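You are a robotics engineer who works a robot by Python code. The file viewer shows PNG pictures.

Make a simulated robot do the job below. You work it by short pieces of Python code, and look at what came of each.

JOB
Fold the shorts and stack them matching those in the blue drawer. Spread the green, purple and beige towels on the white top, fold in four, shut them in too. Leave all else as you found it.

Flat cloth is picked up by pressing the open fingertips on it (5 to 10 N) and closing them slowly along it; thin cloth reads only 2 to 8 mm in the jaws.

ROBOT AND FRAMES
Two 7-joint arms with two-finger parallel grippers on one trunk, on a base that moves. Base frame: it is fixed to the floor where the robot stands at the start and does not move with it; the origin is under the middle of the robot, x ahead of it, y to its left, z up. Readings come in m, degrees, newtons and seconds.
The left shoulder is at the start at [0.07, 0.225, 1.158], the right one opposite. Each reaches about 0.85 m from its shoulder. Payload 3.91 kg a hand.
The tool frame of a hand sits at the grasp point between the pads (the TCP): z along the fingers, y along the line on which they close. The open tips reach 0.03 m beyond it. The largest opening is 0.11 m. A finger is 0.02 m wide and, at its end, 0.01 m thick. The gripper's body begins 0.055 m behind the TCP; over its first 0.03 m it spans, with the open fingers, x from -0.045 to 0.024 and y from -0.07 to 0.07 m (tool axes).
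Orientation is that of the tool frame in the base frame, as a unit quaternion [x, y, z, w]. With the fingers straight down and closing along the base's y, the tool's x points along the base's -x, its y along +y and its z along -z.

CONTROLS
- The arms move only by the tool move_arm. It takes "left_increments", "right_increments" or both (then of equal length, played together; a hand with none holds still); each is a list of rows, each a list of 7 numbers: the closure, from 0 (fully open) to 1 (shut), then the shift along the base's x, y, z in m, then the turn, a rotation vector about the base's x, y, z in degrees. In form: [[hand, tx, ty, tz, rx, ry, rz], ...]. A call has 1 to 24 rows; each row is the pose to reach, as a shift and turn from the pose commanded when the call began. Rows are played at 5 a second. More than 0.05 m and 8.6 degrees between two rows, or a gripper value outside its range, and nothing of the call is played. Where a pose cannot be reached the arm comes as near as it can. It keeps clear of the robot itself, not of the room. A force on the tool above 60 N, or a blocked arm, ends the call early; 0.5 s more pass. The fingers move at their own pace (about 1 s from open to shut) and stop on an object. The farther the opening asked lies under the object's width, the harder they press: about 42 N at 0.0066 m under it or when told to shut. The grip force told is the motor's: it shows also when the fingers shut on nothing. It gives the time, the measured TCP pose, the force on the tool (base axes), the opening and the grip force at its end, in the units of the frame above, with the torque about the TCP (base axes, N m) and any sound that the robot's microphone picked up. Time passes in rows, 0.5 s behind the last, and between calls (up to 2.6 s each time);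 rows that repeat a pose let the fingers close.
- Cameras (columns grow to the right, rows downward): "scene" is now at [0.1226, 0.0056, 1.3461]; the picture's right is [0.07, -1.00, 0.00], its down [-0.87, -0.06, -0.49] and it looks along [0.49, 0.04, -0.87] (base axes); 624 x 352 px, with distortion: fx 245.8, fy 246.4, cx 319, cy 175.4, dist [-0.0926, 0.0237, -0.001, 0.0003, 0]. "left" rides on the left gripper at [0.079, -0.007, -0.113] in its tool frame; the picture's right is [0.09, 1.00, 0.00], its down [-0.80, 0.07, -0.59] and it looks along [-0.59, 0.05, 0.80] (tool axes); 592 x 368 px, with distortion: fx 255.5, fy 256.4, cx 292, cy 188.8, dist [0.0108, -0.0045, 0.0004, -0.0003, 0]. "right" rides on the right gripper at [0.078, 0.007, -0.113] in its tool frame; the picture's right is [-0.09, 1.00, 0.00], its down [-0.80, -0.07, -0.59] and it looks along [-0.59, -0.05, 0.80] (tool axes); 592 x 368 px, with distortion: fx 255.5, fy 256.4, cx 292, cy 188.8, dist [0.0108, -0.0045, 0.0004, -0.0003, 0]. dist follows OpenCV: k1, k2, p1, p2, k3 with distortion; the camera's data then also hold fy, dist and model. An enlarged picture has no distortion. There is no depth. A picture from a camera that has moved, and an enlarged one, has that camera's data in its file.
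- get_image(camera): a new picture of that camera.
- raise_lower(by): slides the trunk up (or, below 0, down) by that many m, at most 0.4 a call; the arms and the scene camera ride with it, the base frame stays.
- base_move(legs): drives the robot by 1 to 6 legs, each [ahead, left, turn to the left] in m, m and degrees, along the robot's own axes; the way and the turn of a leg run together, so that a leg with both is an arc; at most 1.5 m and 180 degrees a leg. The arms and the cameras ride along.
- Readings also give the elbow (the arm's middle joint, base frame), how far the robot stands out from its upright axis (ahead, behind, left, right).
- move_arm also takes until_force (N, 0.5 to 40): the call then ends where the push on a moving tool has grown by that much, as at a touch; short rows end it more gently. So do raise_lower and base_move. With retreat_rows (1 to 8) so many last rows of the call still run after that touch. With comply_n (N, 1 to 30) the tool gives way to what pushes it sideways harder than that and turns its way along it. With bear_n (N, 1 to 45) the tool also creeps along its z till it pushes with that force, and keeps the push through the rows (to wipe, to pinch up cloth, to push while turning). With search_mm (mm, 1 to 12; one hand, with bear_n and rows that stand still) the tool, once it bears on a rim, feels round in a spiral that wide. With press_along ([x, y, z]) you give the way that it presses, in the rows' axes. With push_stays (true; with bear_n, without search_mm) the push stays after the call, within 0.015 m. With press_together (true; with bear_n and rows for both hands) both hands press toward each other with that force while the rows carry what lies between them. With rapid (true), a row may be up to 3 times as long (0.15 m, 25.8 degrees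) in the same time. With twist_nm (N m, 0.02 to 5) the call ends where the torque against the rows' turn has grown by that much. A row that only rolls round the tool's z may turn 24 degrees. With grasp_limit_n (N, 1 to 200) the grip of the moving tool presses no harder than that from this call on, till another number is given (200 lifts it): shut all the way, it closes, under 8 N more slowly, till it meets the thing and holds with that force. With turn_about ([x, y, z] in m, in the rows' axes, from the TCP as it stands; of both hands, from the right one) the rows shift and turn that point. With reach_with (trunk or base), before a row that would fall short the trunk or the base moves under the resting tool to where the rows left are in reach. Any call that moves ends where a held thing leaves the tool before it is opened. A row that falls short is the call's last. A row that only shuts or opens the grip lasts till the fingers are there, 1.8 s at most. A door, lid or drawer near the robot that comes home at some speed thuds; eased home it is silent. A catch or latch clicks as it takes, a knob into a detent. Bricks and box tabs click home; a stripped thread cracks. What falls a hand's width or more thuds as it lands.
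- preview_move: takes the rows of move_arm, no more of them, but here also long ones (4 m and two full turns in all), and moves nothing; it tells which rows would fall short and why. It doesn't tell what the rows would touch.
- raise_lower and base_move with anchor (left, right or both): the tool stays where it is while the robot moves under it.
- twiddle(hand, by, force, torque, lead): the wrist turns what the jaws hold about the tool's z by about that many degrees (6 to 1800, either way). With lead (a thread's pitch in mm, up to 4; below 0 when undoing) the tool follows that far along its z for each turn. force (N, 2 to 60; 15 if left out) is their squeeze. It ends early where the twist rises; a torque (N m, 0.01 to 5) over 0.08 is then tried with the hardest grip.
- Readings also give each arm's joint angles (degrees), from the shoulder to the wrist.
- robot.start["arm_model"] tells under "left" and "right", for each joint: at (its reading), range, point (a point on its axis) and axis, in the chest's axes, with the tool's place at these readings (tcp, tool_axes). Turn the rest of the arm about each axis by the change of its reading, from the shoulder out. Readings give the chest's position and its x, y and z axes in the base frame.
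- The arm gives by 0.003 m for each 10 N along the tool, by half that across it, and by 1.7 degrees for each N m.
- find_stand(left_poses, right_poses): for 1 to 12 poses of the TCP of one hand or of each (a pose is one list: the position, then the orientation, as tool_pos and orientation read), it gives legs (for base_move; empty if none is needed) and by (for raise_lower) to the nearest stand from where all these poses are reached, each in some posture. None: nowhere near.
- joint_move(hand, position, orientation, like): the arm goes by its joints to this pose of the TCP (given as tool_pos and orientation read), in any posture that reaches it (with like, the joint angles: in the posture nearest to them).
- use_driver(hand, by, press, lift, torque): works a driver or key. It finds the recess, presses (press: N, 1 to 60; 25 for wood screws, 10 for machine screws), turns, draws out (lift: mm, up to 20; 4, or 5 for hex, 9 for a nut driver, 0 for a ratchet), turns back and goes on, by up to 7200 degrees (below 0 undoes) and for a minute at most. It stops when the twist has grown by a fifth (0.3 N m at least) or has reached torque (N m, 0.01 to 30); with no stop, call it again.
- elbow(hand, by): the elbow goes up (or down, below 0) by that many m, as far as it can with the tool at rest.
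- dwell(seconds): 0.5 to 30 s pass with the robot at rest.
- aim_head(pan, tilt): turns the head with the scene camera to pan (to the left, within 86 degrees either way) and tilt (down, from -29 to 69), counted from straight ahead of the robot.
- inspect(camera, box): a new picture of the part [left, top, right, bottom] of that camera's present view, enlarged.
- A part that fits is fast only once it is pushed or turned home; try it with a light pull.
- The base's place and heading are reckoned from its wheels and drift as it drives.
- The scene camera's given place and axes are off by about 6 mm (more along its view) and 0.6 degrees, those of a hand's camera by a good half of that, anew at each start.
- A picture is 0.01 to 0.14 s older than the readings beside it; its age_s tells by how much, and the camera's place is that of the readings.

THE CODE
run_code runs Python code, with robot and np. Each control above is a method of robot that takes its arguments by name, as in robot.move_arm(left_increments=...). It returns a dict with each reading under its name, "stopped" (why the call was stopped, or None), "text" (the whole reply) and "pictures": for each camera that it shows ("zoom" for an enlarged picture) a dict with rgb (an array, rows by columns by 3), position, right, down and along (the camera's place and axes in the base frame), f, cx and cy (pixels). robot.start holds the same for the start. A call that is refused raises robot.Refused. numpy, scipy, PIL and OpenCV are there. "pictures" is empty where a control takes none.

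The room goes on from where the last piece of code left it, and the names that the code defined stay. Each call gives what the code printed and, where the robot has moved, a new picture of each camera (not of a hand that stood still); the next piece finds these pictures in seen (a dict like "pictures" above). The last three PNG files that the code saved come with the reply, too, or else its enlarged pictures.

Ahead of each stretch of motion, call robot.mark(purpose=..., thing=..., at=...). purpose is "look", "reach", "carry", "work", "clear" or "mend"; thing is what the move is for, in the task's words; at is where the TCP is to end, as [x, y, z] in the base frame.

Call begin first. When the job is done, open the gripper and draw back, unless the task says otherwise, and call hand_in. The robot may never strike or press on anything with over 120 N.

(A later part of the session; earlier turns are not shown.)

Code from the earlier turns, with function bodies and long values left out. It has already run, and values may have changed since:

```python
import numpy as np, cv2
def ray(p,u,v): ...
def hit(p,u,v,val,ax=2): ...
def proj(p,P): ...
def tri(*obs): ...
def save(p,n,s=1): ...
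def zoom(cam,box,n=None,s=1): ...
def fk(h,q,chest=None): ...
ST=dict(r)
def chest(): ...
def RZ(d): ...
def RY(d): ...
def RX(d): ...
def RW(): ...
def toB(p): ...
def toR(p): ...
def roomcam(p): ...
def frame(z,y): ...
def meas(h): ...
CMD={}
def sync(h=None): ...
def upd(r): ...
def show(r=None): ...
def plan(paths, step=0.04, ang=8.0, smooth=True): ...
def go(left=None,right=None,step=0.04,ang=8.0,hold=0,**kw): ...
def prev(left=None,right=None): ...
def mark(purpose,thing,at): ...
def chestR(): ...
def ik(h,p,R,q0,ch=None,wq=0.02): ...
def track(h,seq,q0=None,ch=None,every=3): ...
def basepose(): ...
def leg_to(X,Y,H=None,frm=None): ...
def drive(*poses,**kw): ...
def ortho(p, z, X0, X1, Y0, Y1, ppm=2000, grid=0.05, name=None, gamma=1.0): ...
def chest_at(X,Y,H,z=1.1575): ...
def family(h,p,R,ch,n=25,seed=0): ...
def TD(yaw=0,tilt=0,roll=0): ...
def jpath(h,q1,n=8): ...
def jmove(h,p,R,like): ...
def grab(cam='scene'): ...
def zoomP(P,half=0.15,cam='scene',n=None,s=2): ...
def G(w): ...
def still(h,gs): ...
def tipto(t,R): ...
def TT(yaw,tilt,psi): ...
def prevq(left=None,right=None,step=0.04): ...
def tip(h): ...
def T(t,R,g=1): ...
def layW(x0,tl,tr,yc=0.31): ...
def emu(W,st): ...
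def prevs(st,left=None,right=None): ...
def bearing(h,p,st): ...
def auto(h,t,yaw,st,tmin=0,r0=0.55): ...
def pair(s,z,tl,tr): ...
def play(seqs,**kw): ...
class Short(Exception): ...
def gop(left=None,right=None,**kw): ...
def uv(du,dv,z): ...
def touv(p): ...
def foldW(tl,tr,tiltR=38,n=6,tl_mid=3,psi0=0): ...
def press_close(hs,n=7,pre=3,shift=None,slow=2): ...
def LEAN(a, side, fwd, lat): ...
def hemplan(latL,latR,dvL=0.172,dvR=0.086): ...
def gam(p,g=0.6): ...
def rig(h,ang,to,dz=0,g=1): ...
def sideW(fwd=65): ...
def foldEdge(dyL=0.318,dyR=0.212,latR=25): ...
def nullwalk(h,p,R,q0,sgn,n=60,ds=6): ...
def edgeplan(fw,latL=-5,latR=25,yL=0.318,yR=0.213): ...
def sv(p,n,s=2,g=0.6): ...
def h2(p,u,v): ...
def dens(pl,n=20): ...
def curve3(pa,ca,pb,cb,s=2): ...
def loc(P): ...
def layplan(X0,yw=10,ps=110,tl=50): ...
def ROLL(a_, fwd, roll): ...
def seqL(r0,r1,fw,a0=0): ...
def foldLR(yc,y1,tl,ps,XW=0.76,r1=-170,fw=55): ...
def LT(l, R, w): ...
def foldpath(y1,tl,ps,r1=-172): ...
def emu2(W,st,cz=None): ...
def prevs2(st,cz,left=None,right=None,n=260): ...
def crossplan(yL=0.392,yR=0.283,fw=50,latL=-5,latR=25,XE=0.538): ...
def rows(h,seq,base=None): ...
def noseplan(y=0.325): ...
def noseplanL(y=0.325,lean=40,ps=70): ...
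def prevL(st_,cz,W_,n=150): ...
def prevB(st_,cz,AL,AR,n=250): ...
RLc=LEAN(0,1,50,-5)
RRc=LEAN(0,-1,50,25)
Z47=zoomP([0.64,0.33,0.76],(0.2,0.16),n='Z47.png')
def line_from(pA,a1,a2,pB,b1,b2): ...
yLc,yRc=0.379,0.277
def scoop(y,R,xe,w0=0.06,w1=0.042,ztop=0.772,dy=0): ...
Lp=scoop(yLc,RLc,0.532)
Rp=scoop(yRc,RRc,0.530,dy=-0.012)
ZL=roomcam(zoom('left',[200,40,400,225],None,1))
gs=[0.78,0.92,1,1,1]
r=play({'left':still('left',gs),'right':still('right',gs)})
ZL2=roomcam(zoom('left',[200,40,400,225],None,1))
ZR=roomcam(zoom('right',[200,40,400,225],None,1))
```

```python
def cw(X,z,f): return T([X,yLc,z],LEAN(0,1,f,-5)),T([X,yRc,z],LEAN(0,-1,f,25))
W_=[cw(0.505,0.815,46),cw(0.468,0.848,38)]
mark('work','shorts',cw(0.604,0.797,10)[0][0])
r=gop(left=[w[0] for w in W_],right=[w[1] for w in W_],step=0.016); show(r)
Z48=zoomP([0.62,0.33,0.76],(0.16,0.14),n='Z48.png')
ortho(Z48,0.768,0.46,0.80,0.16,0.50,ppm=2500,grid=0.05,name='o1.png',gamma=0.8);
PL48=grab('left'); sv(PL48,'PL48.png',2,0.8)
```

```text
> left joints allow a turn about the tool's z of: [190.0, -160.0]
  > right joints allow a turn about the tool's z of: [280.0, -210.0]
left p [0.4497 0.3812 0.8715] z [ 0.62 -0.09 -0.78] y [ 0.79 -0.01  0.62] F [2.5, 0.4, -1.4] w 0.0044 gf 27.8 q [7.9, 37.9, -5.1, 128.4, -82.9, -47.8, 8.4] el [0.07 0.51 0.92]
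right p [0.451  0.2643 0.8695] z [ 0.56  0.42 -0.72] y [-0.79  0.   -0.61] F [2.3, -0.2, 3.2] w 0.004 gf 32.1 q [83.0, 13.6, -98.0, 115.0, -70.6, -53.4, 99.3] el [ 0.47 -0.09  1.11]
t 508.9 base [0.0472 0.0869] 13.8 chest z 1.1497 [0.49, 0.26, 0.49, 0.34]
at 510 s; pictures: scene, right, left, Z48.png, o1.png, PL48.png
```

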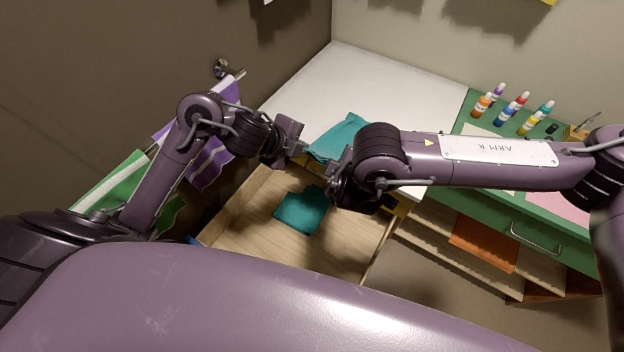

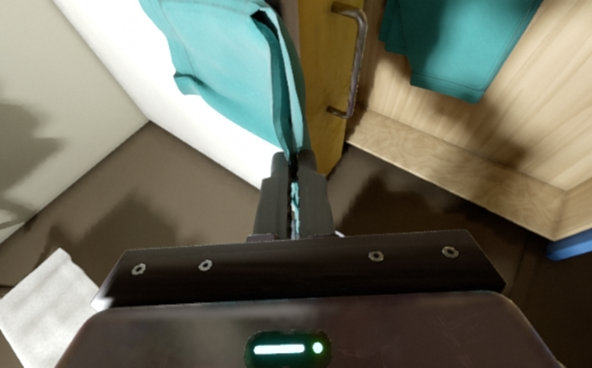

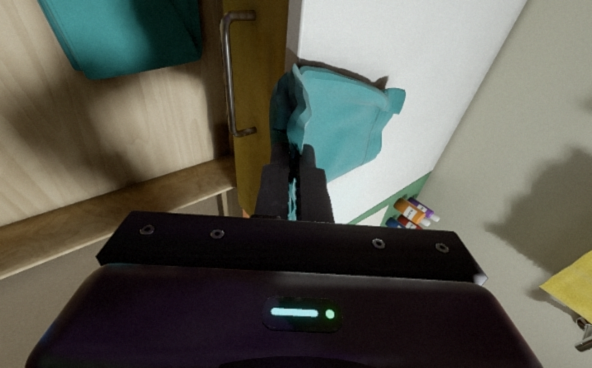

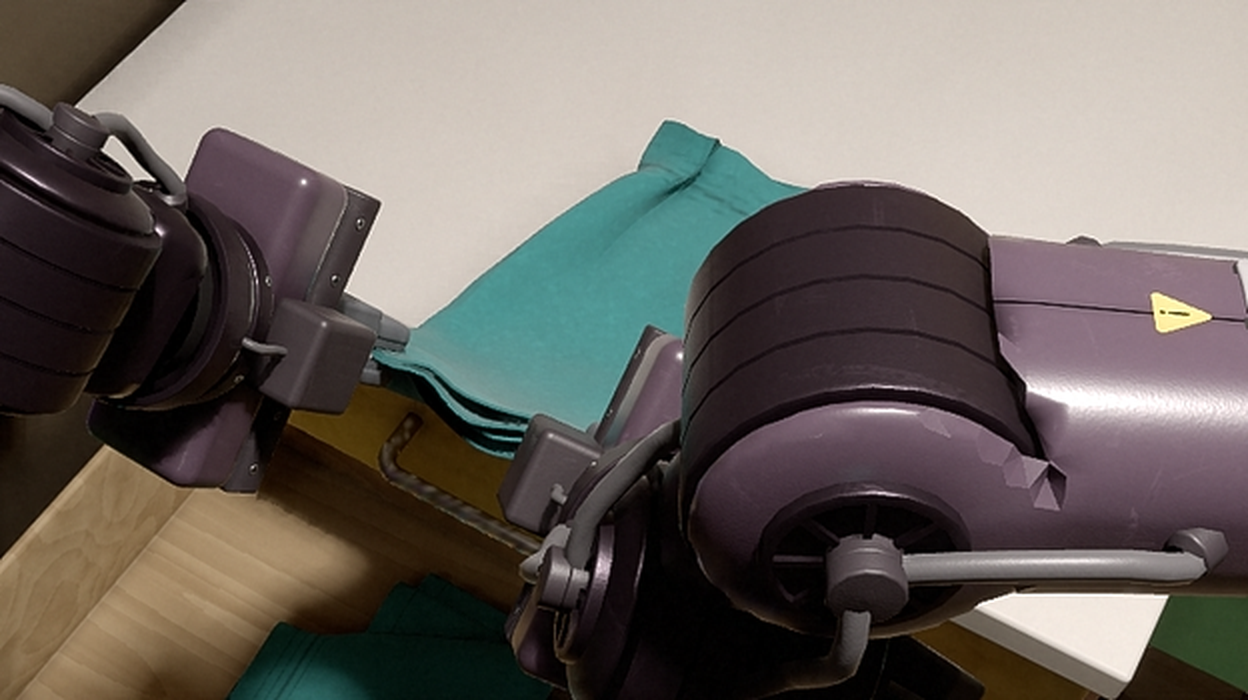

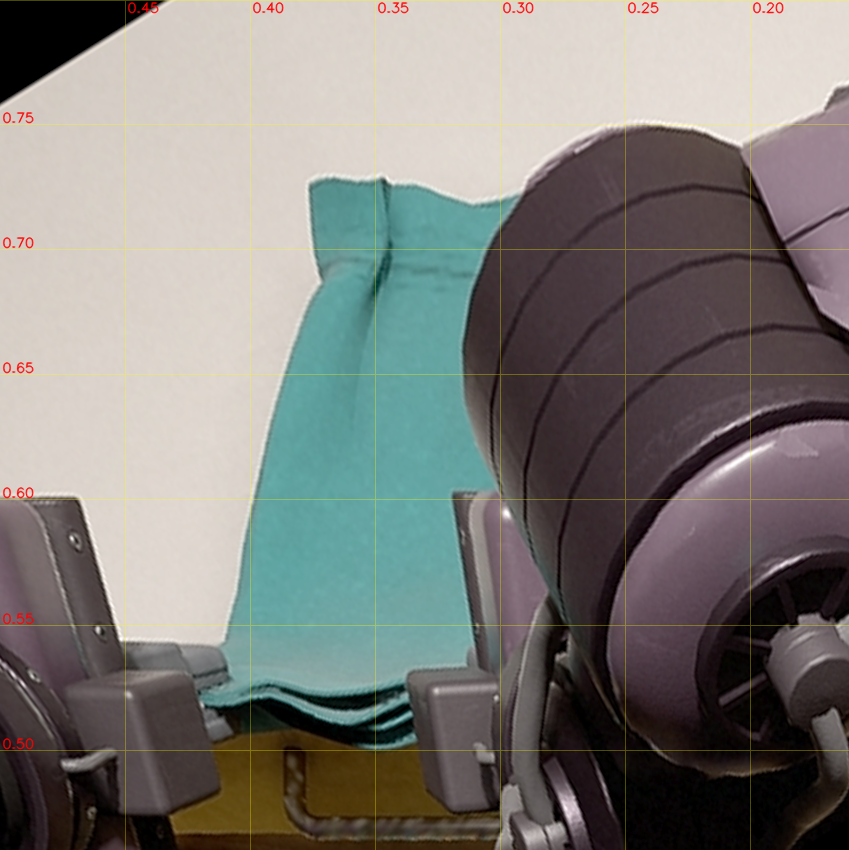

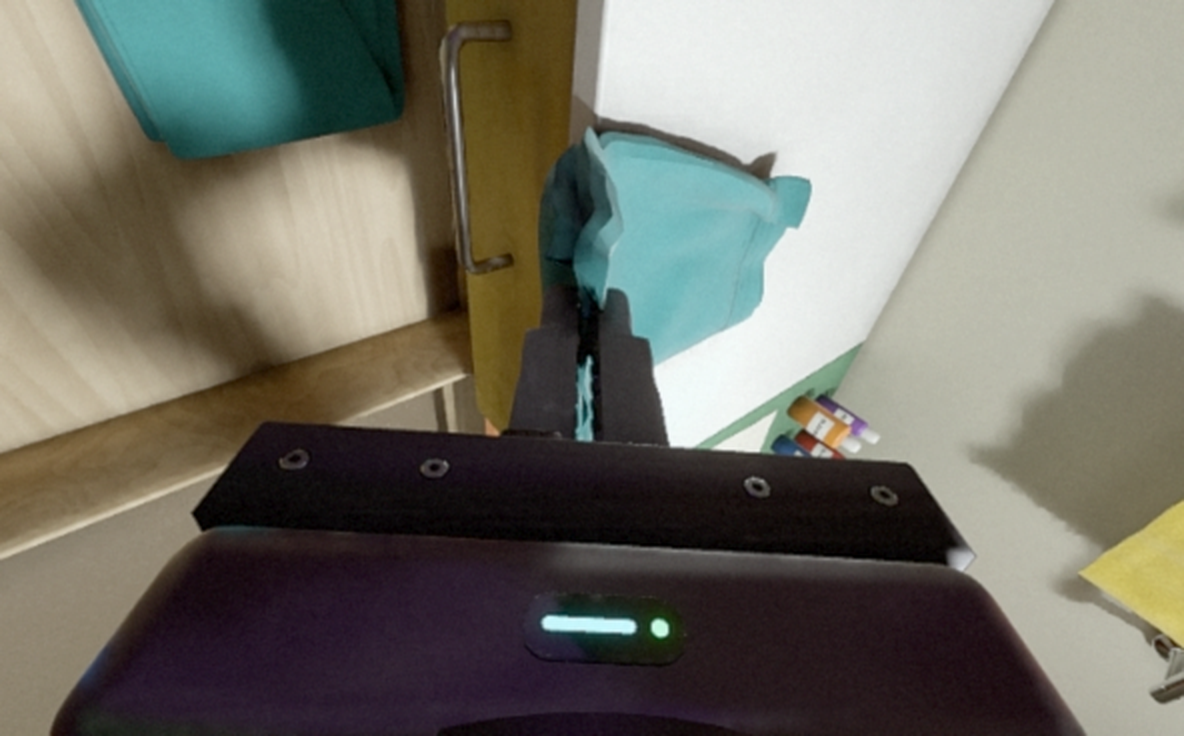

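```python
W_=[cw(0.474,0.872,32),cw(0.512,0.882,22),cw(0.565,0.852,14),cw(0.607,0.80,10)]
for cz in (1.15,1.25,1.30):
    ch=chest_at(*basepose(),z=cz); q_=np.array(ST['left_joint angles']); out=[]
    for p_,R_,g_ in [(*CMD['left'],1)]+[w[0] for w in W_]:
        q_,e1,e2,P_=ik('left',p_,R_,q_,ch,0.2); out.append((P_[3].round(2).tolist(),round(q_[4]),round(e1,1)))
    print(cz,out)
mark('work','shorts',CMD['left'][0])
r=upd(robot.raise_lower(by=0.14,anchor='both')); show(r)
```

```text
1.15 [([0.07, 0.51, 0.92], -82, np.float64(0.0)), ([0.11, 0.57, 1.0], -84, np.float64(1.2)), ([0.19, 0.58, 1.08], -84, np.float64(1.0)), ([0.25, 0.55, 1.09], -84, np.float64(0.4)), ([0.29, 0.5, 1.09], -80, np.float64(0.5))]
1.25 [([0.01, 0.51, 1.02], -46, np.float64(0.9)), ([0.06, 0.52, 1.02], -67, np.float64(0.6)), ([0.16, 0.53, 1.06], -84, np.float64(0.9)), ([0.23, 0.5, 1.08], -84, np.float64(0.4)), ([0.27, 0.46, 1.09], -74, np.float64(0.7))]
1.3 [([0.01, 0.51, 1.08], -32, np.float64(1.0)), ([0.04, 0.51, 1.07], -51, np.float64(0.4)), ([0.13, 0.49, 1.07], -77, np.float64(0.6)), ([0.21, 0.46, 1.08], -78, np.float64(0.5)), ([0.26, 0.44, 1.11], -64, np.float64(0.9))]
left p [0.4495 0.3811 0.8706] z [ 0.62 -0.09 -0.78] y [0.79 0.   0.62] F [4.4, 1.3, -0.3] w 0.0044 gf 27.6 q [-11.3, 37.0, -13.7, 115.6, -33.7, -44.9, -36.1] el [-0.01  0.49  1.05]
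right p [0.4511 0.2637 0.8692] z [ 0.56  0.42 -0.72] y [-0.79 -0.   -0.62] F [2.3, 1.6, 2.6] w 0.004 gf 32.3 q [79.7, 8.6, -123.7, 102.7, -30.1, -57.0, 79.9] el [ 0.46 -0.07  1.22]
t 512.5 base [0.0471 0.0869] 13.8 chest z 1.287 [0.49, 0.26, 0.48, 0.32]
at 512 s; pictures: scene
```

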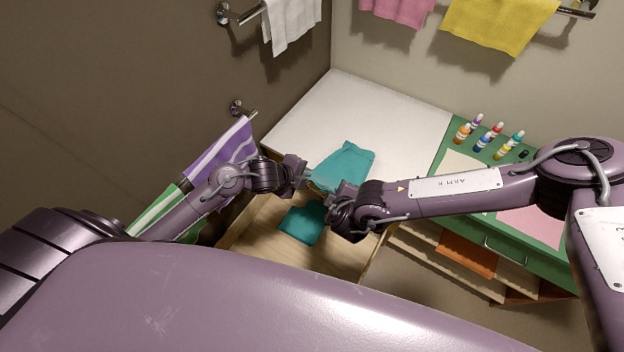

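```python
W_=[cw(0.476,0.868,36),cw(0.514,0.877,28),cw(0.565,0.850,17),cw(0.603,0.803,11)]
mark('work','shorts',W_[-1][0][0])
r=gop(left=[w[0] for w in W_],right=[w[1] for w in W_],step=0.018); show(r)
Z49=zoomP([0.60,0.33,0.76],(0.14,0.14),n='Z49.png')
PL49=grab('left'); sv(PL49,'PL49.png',2,0.8); PR49=grab('right'); sv(PR49,'PR49.png',2,0.8)
```

```text
> left joints allow a turn about the tool's z of: [220.0, -220.0]
  > right joints allow a turn about the tool's z of: [200.0, -260.0]
left p [0.5974 0.3809 0.8324] z [ 0.19 -0.09 -0.98] y [ 0.98 -0.    0.2 ] F [1.2, 0.2, 0.1] w 0.0044 gf 27.9 q [38.8, 13.6, -23.9, 55.8, -67.5, -57.5, -23.6] el [0.24 0.43 1.07]
right p [0.5982 0.264  0.8287] z [ 0.18  0.42 -0.89] y [-0.98  0.   -0.19] F [-2.2, 0.1, 3.1] w 0.004 gf 32.3 q [76.7, 11.1, -115.4, 66.9, -31.8, -4.0, 68.6] el [ 0.46 -0.08  1.21]
t 515.8 base [0.0472 0.0869] 13.8 chest z 1.2894 [0.65, 0.26, 0.36, 0.34]
at 516 s; pictures: scene, right, left, Z49.png, PL49.png, PR49.png
```

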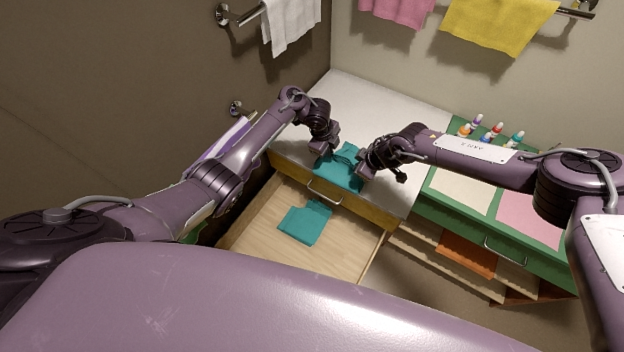

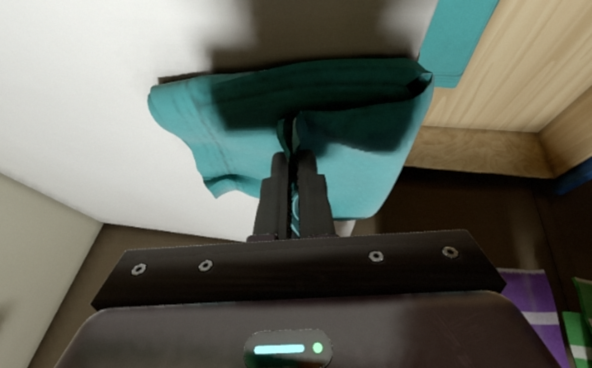

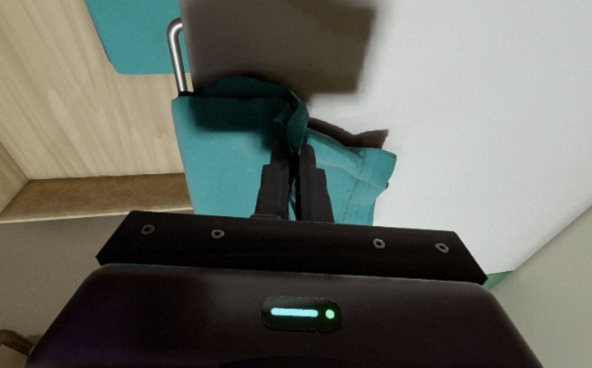

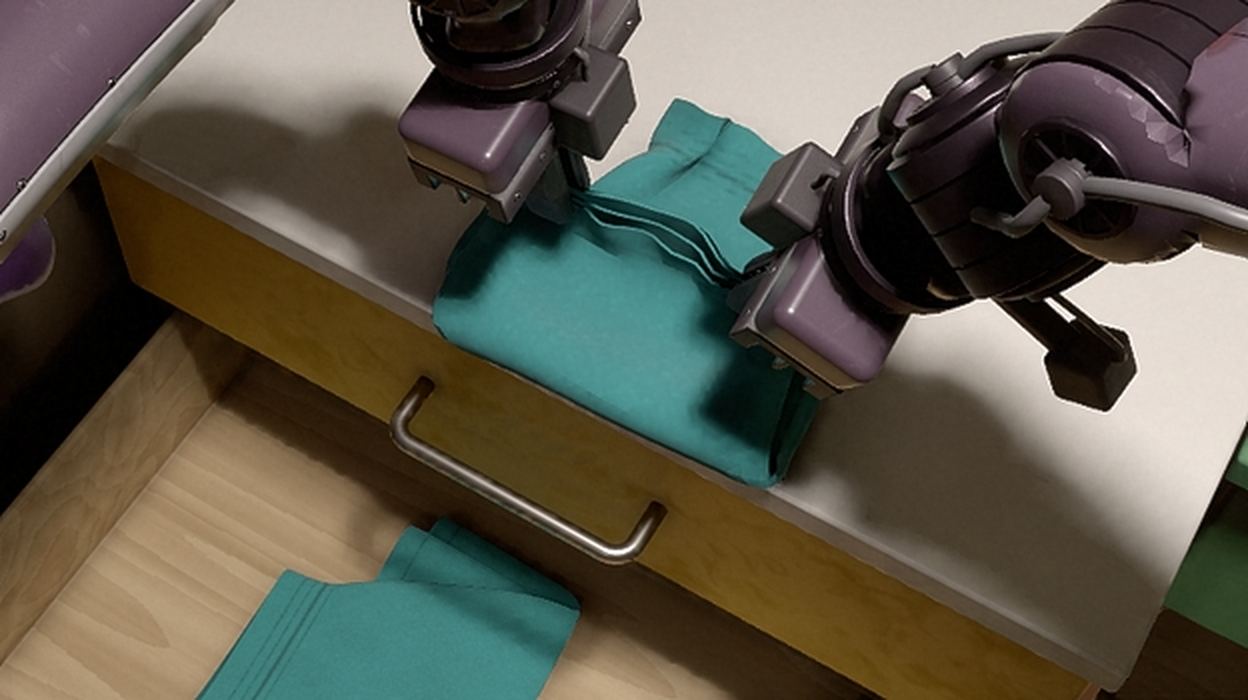

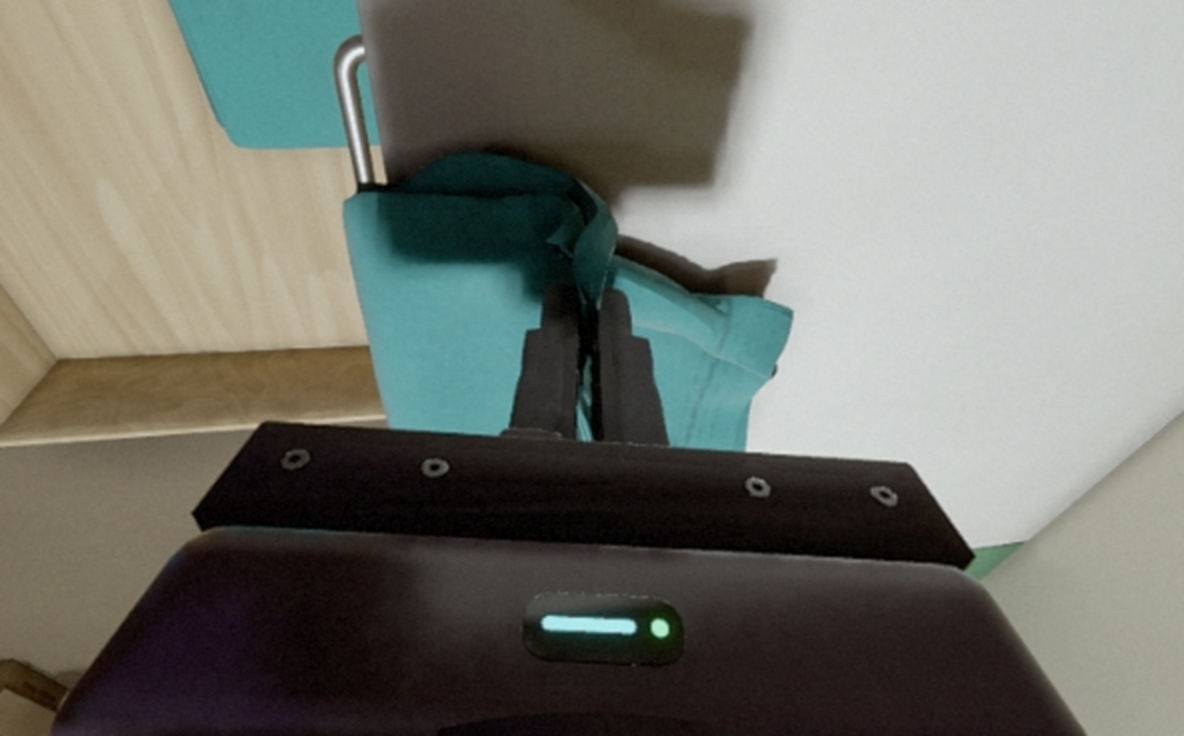

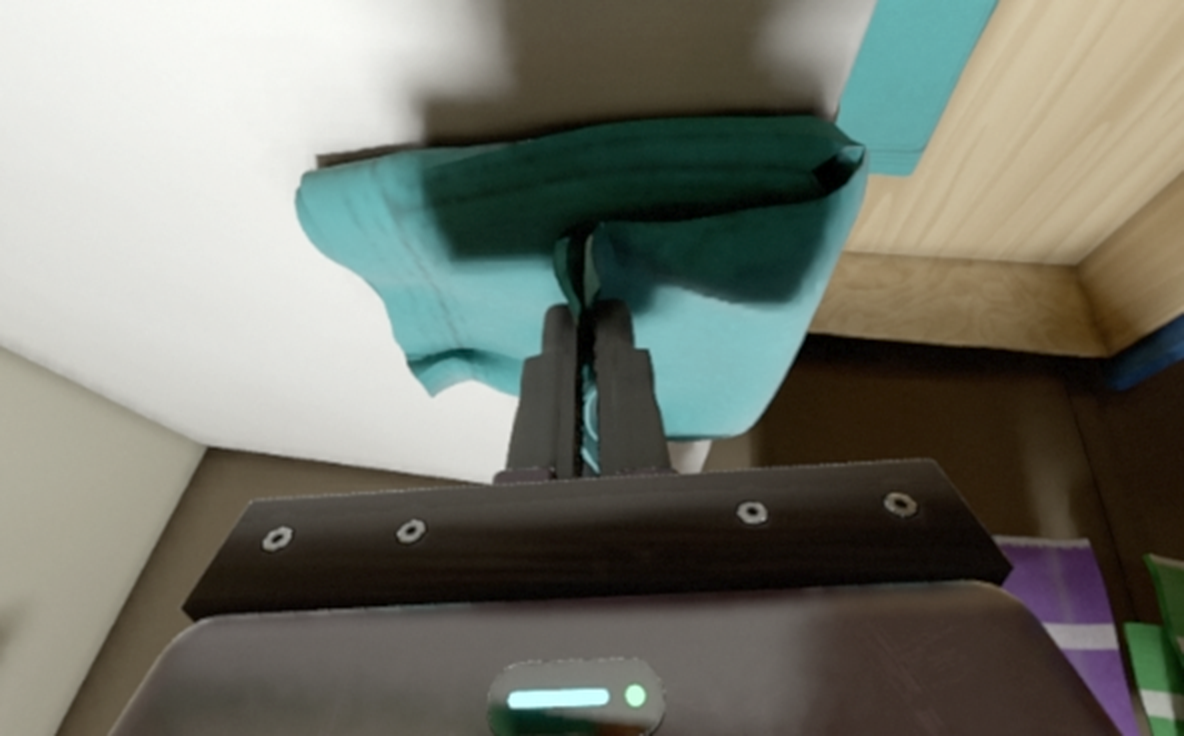

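```python
print('nose L',hit(PL49,345/2,203/2,0.772),hit(PL49,386/2,420/2,0.772),'edge',hit(PL49,360/2,10/2,0.76),hit(PL49,383/2,160/2,0.76))
print('waist L',hit(PL49,748/2,440/2,0.772),hit(PL49,778/2,372/2,0.765))
print('nose R',hit(PR49,866/2,150/2,0.772),hit(PR49,806/2,335/2,0.772),'edge',hit(PR49,876/2,5/2,0.76),hit(PR49,838/2,108/2,0.76))
print('waist R',hit(PR49,298/2,200/2,0.772),hit(PR49,385/2,300/2,0.772))
print('scene nose',hit(Z49,437/2,328/2,0.77),hit(Z49,765/2,487/2,0.77),'edge',hit(Z49,785/2,482/2,0.76),hit(Z49,430/2,303/2,0.76))
```

```text
nose L [0.533  0.3988 0.772 ] [0.5293 0.3035 0.772 ] edge [0.5451 0.4464 0.76  ] [0.5444 0.4077 0.76  ]
waist L [0.7103 0.2673 0.772 ] [0.7163 0.3097 0.765 ]
nose R [0.5307 0.2389 0.772 ] [0.5209 0.3243 0.772 ] edge [0.5381 0.2112 0.76  ] [0.5378 0.2356 0.76  ]
waist R [0.711  0.2674 0.772 ] [0.7038 0.3251 0.772 ]
scene nose [0.5369 0.3995 0.77  ] [0.5439 0.2308 0.77  ] edge [0.5563 0.2255 0.76  ] [0.5523 0.4136 0.76  ]
at 516 s; pictures: none, as the robot has not moved
```

```python
W_=[cw(0.608,0.784,10)]
r=gop(left=[w[0] for w in W_],right=[w[1] for w in W_],step=0.01)
seq={h:[(CMD[h][0]+[d,0,0],CMD[h][1],1) for d in (0,0,0,0,-0.003,-0.006,-0.009,-0.012,-0.013)] for h in('left','right')}
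r=play(seq,bear_n=3,press_along=[0,0,-1]); show(r); print(tip('left'),tip('right'))
PL49=grab('left'); sv(PL49,'PL49.png',2,0.8); PR49=grab('right'); sv(PR49,'PR49.png',2,0.8)
```

```text
> left joints allow a turn about the tool's z of: [220.0, -210.0]
  > right joints allow a turn about the tool's z of: [200.0, -260.0]
left p [0.59   0.3812 0.8086] z [ 0.17 -0.08 -0.98] y [ 0.98 -0.    0.18] F [1.3, -0.4, 0.5] w 0.0044 gf 27.3 q [38.0, 13.9, -26.0, 53.6, -63.9, -55.7, -26.1] el [0.24 0.43 1.07]
right p [0.5913 0.264  0.8106] z [ 0.16  0.42 -0.89] y [-0.98 -0.   -0.18] F [1.3, -0.9, 2.4] w 0.004 gf 32.5 q [74.3, 10.1, -115.4, 64.6, -31.2, -3.6, 67.6] el [ 0.46 -0.08  1.2 ]
t 519.0 base [0.0472 0.0869] 13.8 chest z 1.2894 [0.65, 0.26, 0.36, 0.34]
[0.5952 0.3786 0.7792] [0.5961 0.2766 0.7838]
at 519 s; pictures: scene, right, left, PL49.png, PR49.png
```

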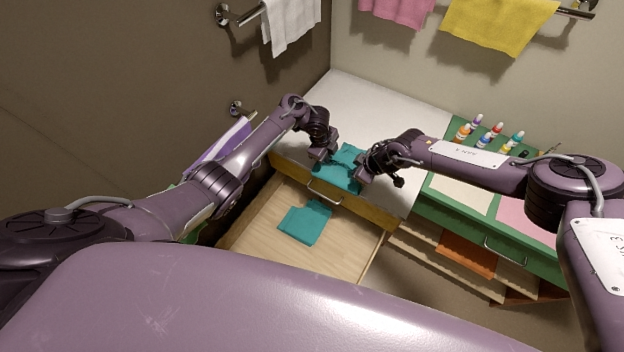

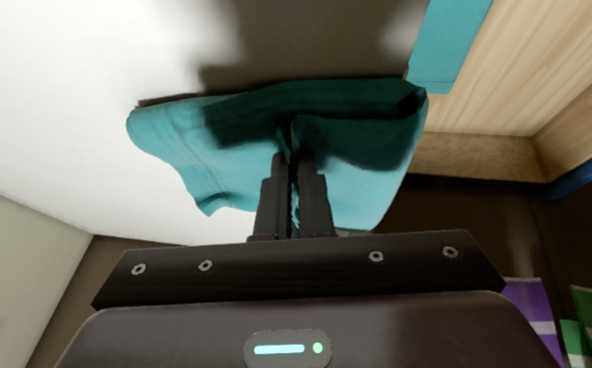

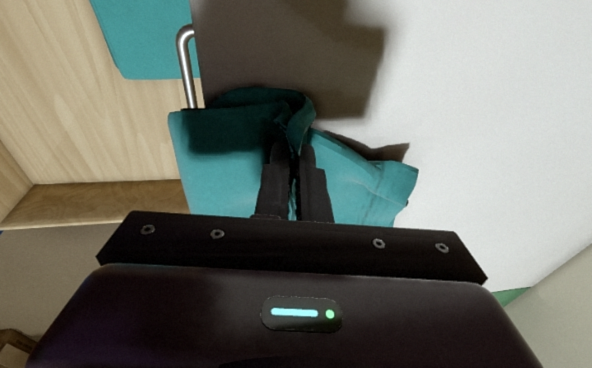

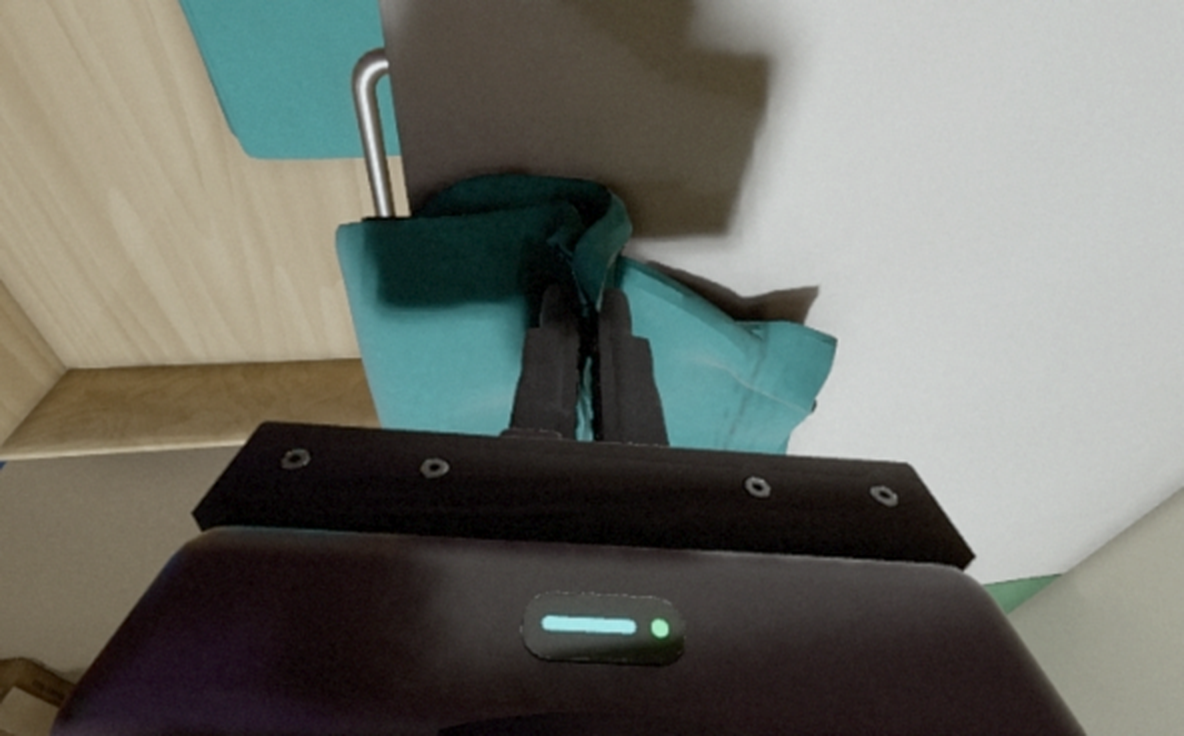

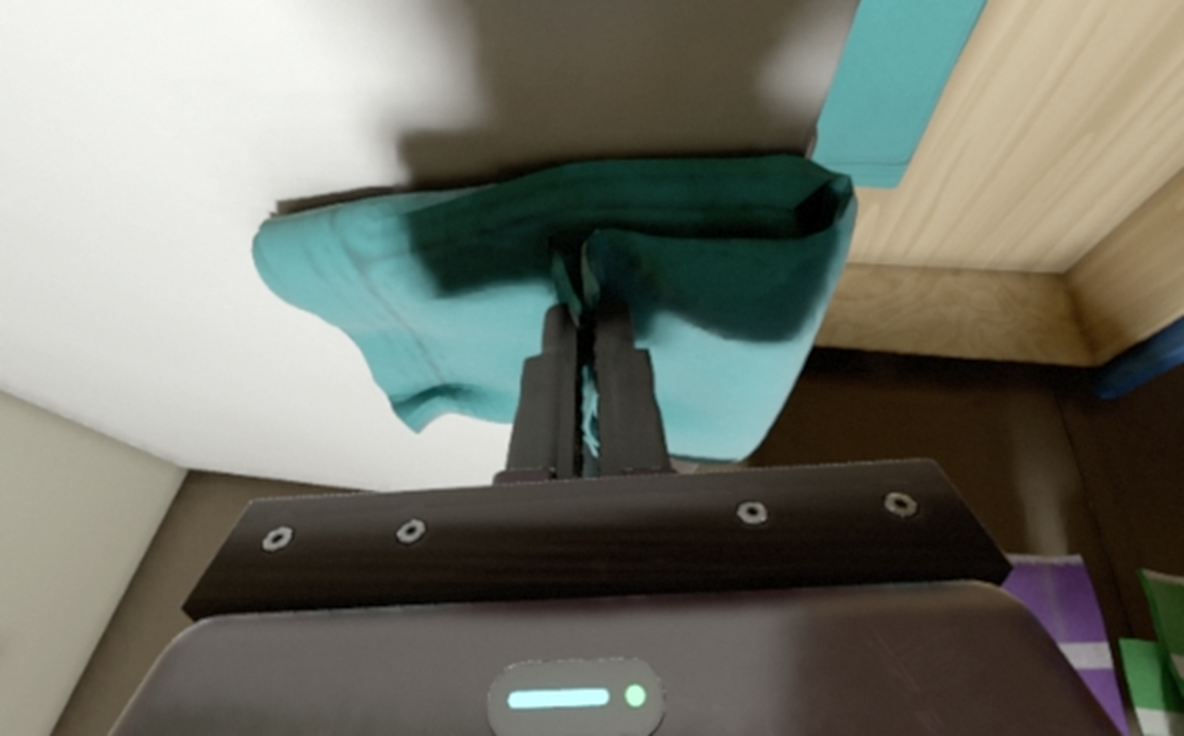

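```python
print('nose L',hit(PL49,337/2,235/2,0.772),hit(PL49,378/2,425/2,0.772),'edge',hit(PL49,380/2,5/2,0.76),hit(PL49,410/2,205/2,0.76))
print('waist L',hit(PL49,787/2,448/2,0.772),hit(PL49,816/2,403/2,0.765))
print('nose R',hit(PR49,857/2,205/2,0.772),hit(PR49,812/2,347/2,0.772),'edge',hit(PR49,858/2,5/2,0.76),hit(PR49,808/2,150/2,0.76))
print('waist R',hit(PR49,254/2,250/2,0.772),hit(PR49,355/2,340/2,0.772))
```

```text
nose L [0.5261 0.3999 0.772 ] [0.5238 0.3244 0.772 ] edge [0.5447 0.4511 0.76  ] [0.5448 0.4035 0.76  ]
waist L [0.7029 0.2915 0.772 ] [0.7126 0.3138 0.765 ]
nose R [0.5257 0.2413 0.772 ] [0.517  0.3066 0.772 ] edge [0.5386 0.2025 0.76  ] [0.5384 0.2352 0.76  ]
waist R [0.7141 0.2717 0.772 ] [0.7049 0.3284 0.772 ]
at 519 s; pictures: none, as the robot has not moved
```

```python
p,R=CMD['left']; g2=G(0.02)
mark('clear','shorts',p+[0.01,0,0.05])
r=play({'left':[(p+[0.002,0,0.004],R,0.9),(p+[0.006,0,0.008],R,g2),(p+[0.010,0,0.012],R,g2),(p+[0.016,0,0.022],R,g2),(p+[0.016,0,0.04],R,g2)]})
Rn=LEAN(0,-1,64,0); yN=0.316
Lp=[T([0.575,0.395,0.86],ROLL(0,22,-25),G(0.03)),T([0.50,0.39,0.85],ROLL(0,45,-100),G(0.05)),T([0.47,0.345,0.80],ROLL(0,60,-165),G(0.06)),LT([0.478,yN,0.745],Rn,0.062)]
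print(prevq(left=Lp+scoop(yN,Rn,0.532,0.062,0.044)[1:])[:300])
mark('reach','shorts',tipto([0.541,yN,0.791],Rn))
r=gop(left=Lp,step=0.04); show(r)
ZL=roomcam(zoom('left',[180,20,420,225],None,1)); sv(ZL,'ZL.png',2,0.8)
Z50=zoomP([0.60,0.33,0.76],(0.14,0.14),n='Z50.png')
```

```text
every row is in reach
  > left joints allow a turn about the tool's z of: [340.0, 0.0]
left p [0.4641 0.3157 0.7864] z [ 0.9   0.   -0.44] y [-0.44  0.   -0.9 ] F [4.5, 2.4, -0.5] w 0.0604 gf 0.1 q [-25.8, -7.8, -1.9, 95.0, -10.4, -7.4, 77.2] el [-0.03  0.26  1.01]
right p [0.5908 0.2637 0.8108] z [ 0.16  0.42 -0.89] y [-0.98 -0.   -0.18] F [0.8, 0.4, 2.4] w 0.004 gf 32.5 q [74.1, 9.9, -115.4, 64.0, -31.2, -3.2, 67.4] el [ 0.46 -0.08  1.2 ]
t 526.0 base [0.0472 0.0869] 13.8 chest z 1.2896 [0.61, 0.26, 0.29, 0.34]
at 526 s; pictures: scene, left, ZL.png, Z50.png
```

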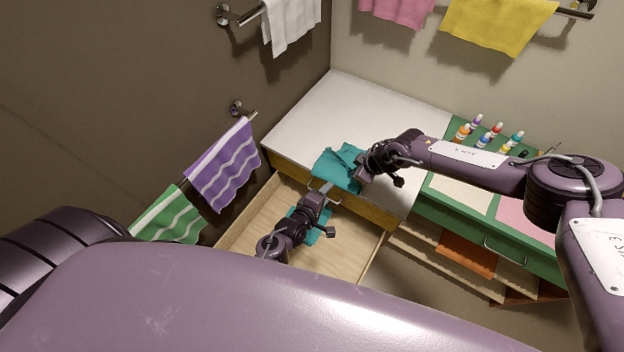

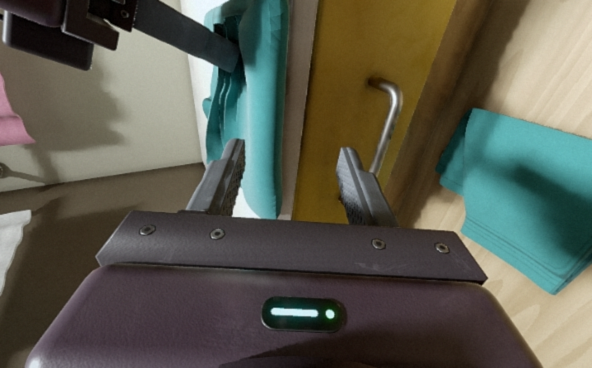

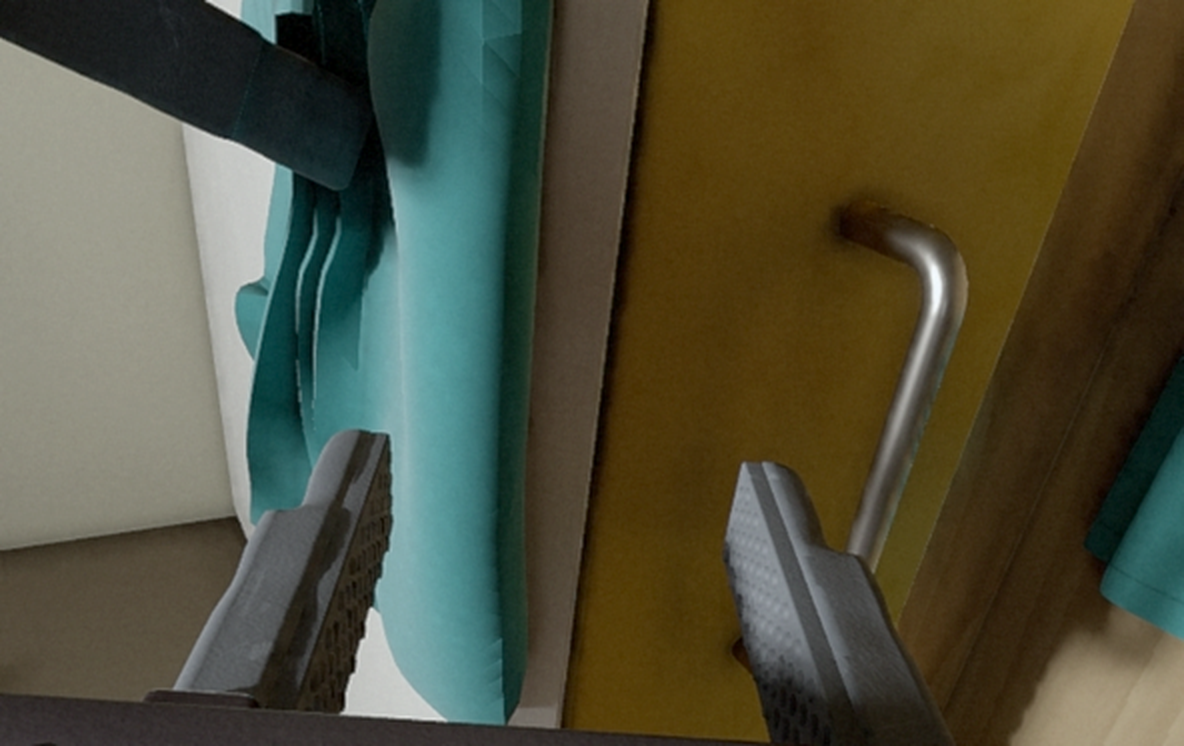

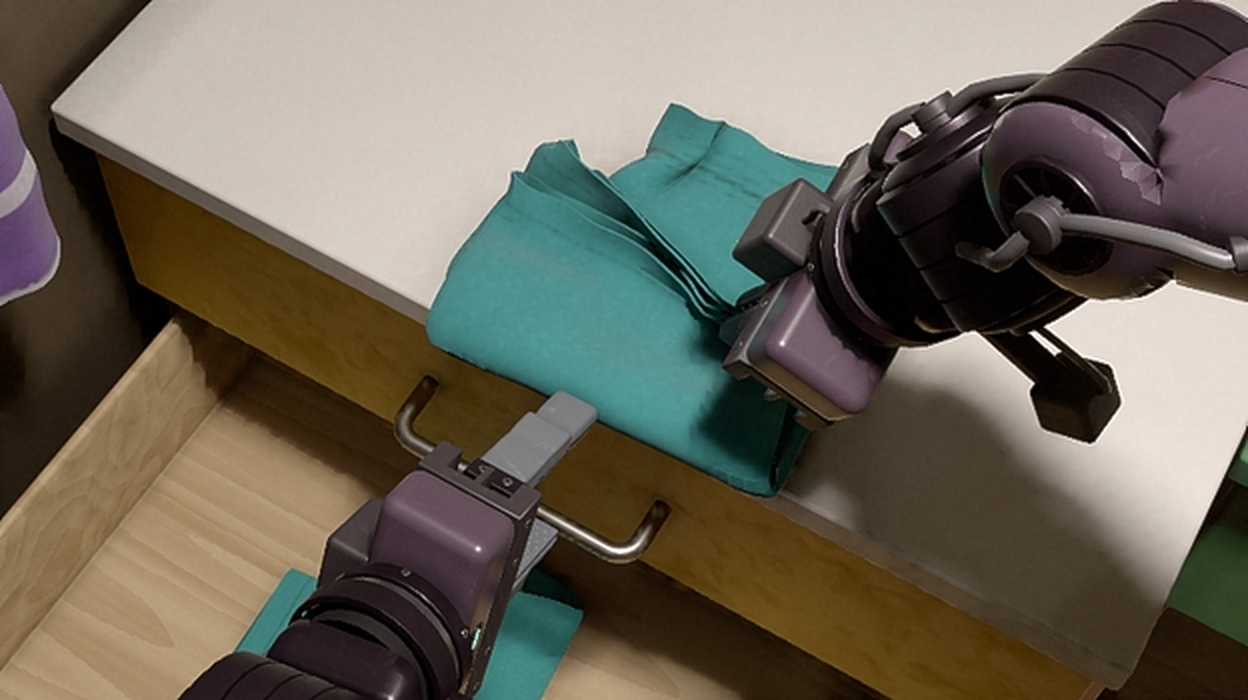

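```python
Lp=[LT([0.515,yN,0.738],Rn,0.066),LT([0.532,yN,0.742],Rn,0.064),LT([0.533,yN,0.758],Rn,0.056),LT([0.533,yN,0.772],Rn,0.048)]
r=gop(left=Lp,step=[0.016,0.012,0.01,0.01])
ZL=roomcam(zoom('left',[180,20,420,225],None,1)); sv(ZL,'ZL.png',2,0.8)
r=play({'left':still('left',[0.68,0.8,0.92,1,1,1])}); show(r)
ZL2=roomcam(zoom('left',[180,20,420,225],None,1)); sv(ZL2,'ZL2.png',2,0.8)
Z50=zoomP([0.60,0.33,0.76],(0.14,0.14),n='Z50.png')
```

```text
> left joints allow a turn about the tool's z of: [350.0, 0.0]
left p [0.5158 0.3156 0.8068] z [ 0.9   0.   -0.44] y [-0.44  0.   -0.9 ] F [4.0, 1.4, -1.6] w 0.0065 gf 13.9 q [-18.1, -7.8, -4.1, 92.8, -7.3, -12.6, 78.0] el [0.   0.27 1.  ]
right p [0.5911 0.2637 0.8106] z [ 0.16  0.42 -0.89] y [-0.98 -0.   -0.18] F [0.7, 0.6, 3.3] w 0.004 gf 32.2 q [74.2, 9.9, -115.4, 64.1, -31.2, -3.2, 67.5] el [ 0.46 -0.08  1.2 ]
t 534.6 base [0.0472 0.0869] 13.8 chest z 1.2895 [0.61, 0.26, 0.29, 0.34]
at 535 s; pictures: scene, left, ZL.png, ZL2.png, Z50.png
```

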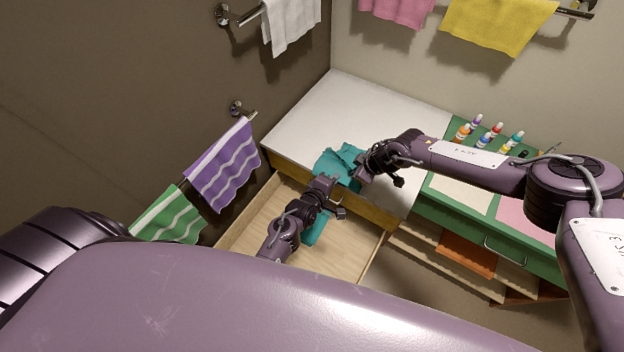

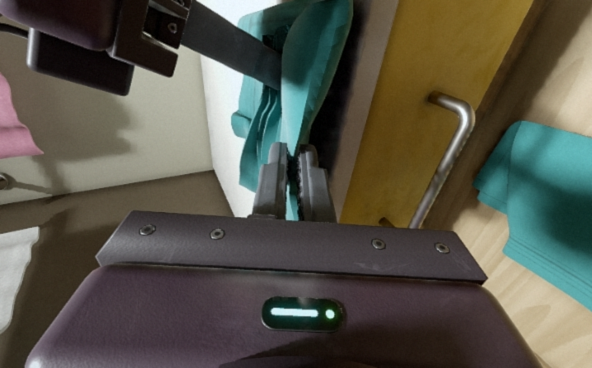

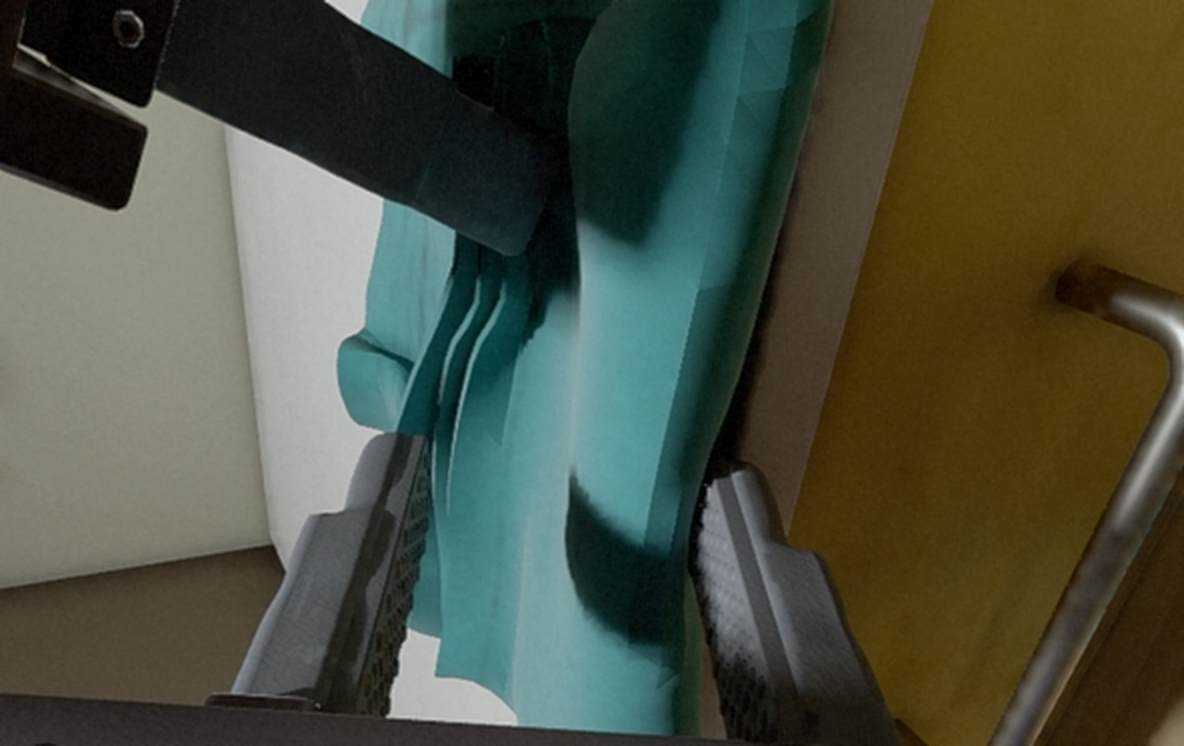

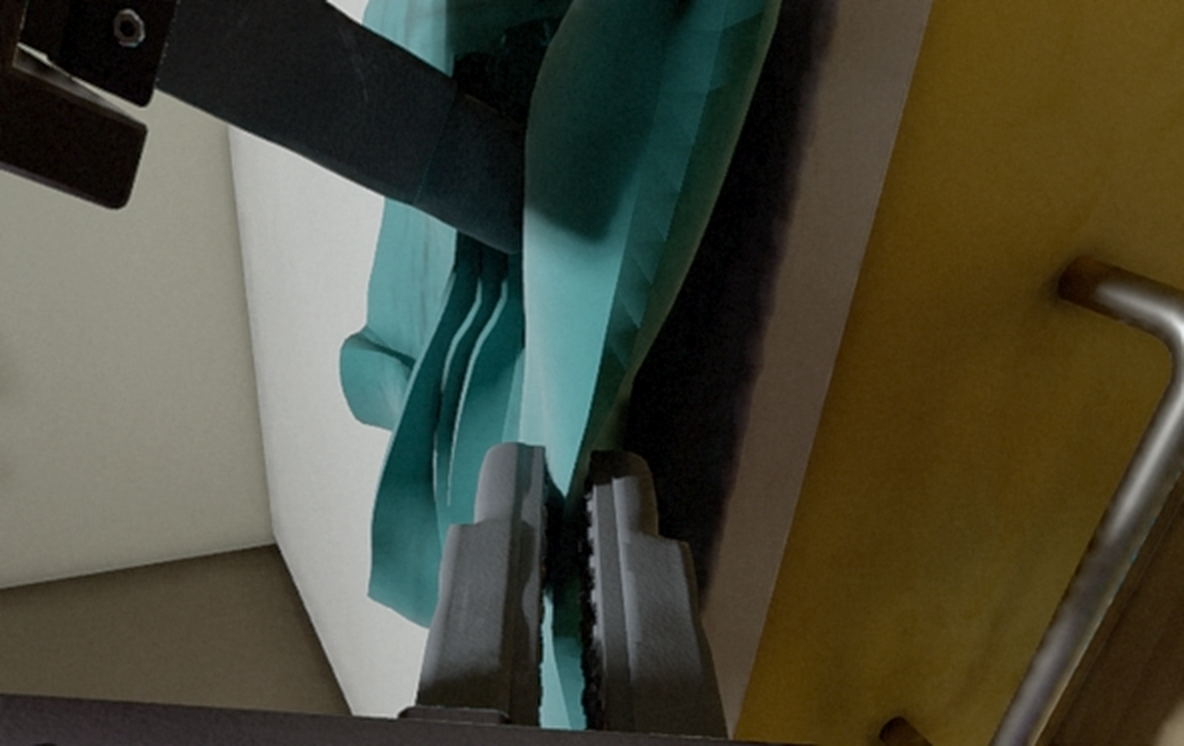

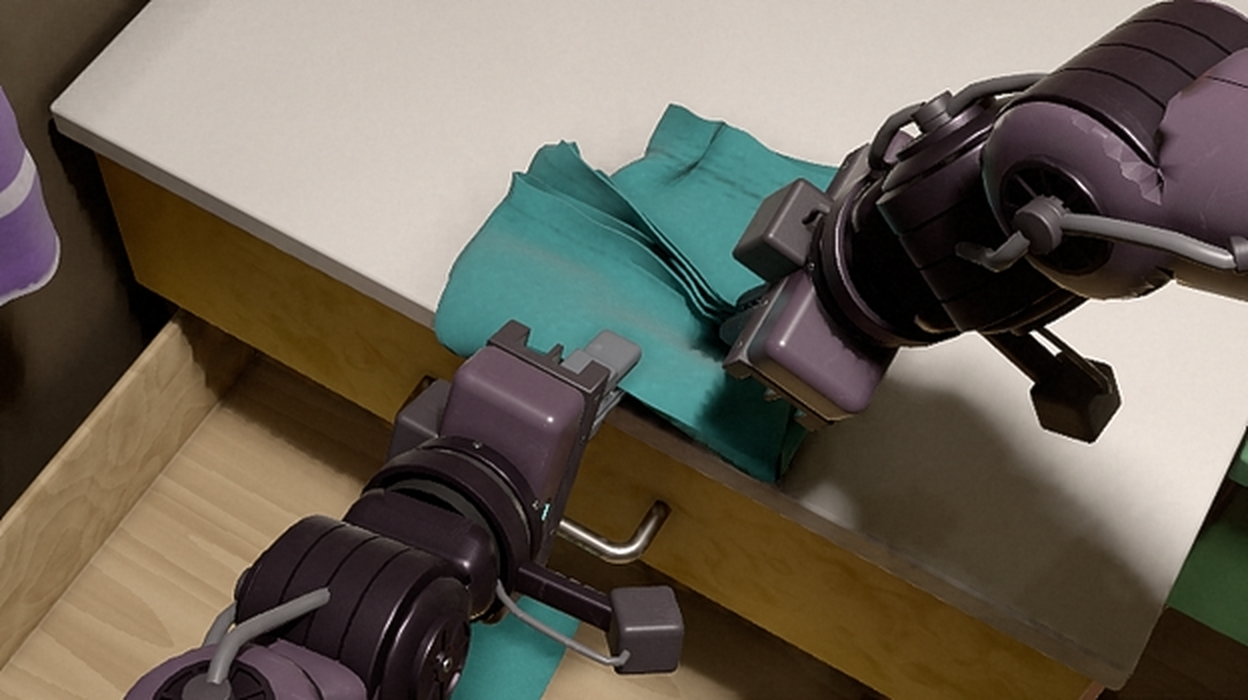

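```python
p,R=CMD['right']; g2=G(0.02)
mark('clear','shorts',[0.40,0.06,1.02])
r=play({'right':[(p+[0.002,0,0.003],R,0.9),(p+[0.007,0,0.006],R,g2),(p+[0.013,0,0.010],R,g2),(p+[0.02,-0.003,0.02],R,g2),(p+[0.022,-0.012,0.04],R,g2)]})
Rp=[T([0.60,0.20,0.89],LEAN(0,-1,18,25),G(0.04)),T([0.52,0.11,0.96],LEAN(0,-1,30,25),G(0.05)),T([0.43,0.07,1.0],LEAN(0,-1,40,25),G(0.06))]
r=gop(right=Rp,step=0.045)
Z51=zoomP([0.60,0.33,0.76],(0.14,0.14),n='Z51.png')
Lp=[T([0.548,yN,0.83],LEAN(0,-1,56,0)),T([0.555,yN,0.89],LEAN(0,-1,44,0)),T([0.555,yN,0.955],LEAN(0,-1,36,0))]
mark('carry','shorts',[0.45,0.34,0.51])
r=gop(left=Lp,step=[0.01,0.016,0.018],hold=1); show(r)
Z52=zoomP([0.55,0.32,0.87],(0.14,0.14),n='Z52.png'); PR52=grab('right'); sv(PR52,'PR52.png',2,0.8)
```

```text
Traceback (most recent call last):
  File "code179", line 6, in <module>
    r=gop(right=Rp,step=0.045)
  File "code59", line 20, in gop
    if 'every row' not in t: raise Short(t)
                             ^^^^^^^^^^^^^^
Short: right hand would fall short: row 9 (row 9: joint 4 at its end (1 is at the shoulder); short by 0.037 m and 3.0 degrees; the last pose is in reach with the trunk moved by 0.1 m; with reach_with the robot looks for a place from which the rows are in reach)
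at 537 s; pictures: scene, right
```

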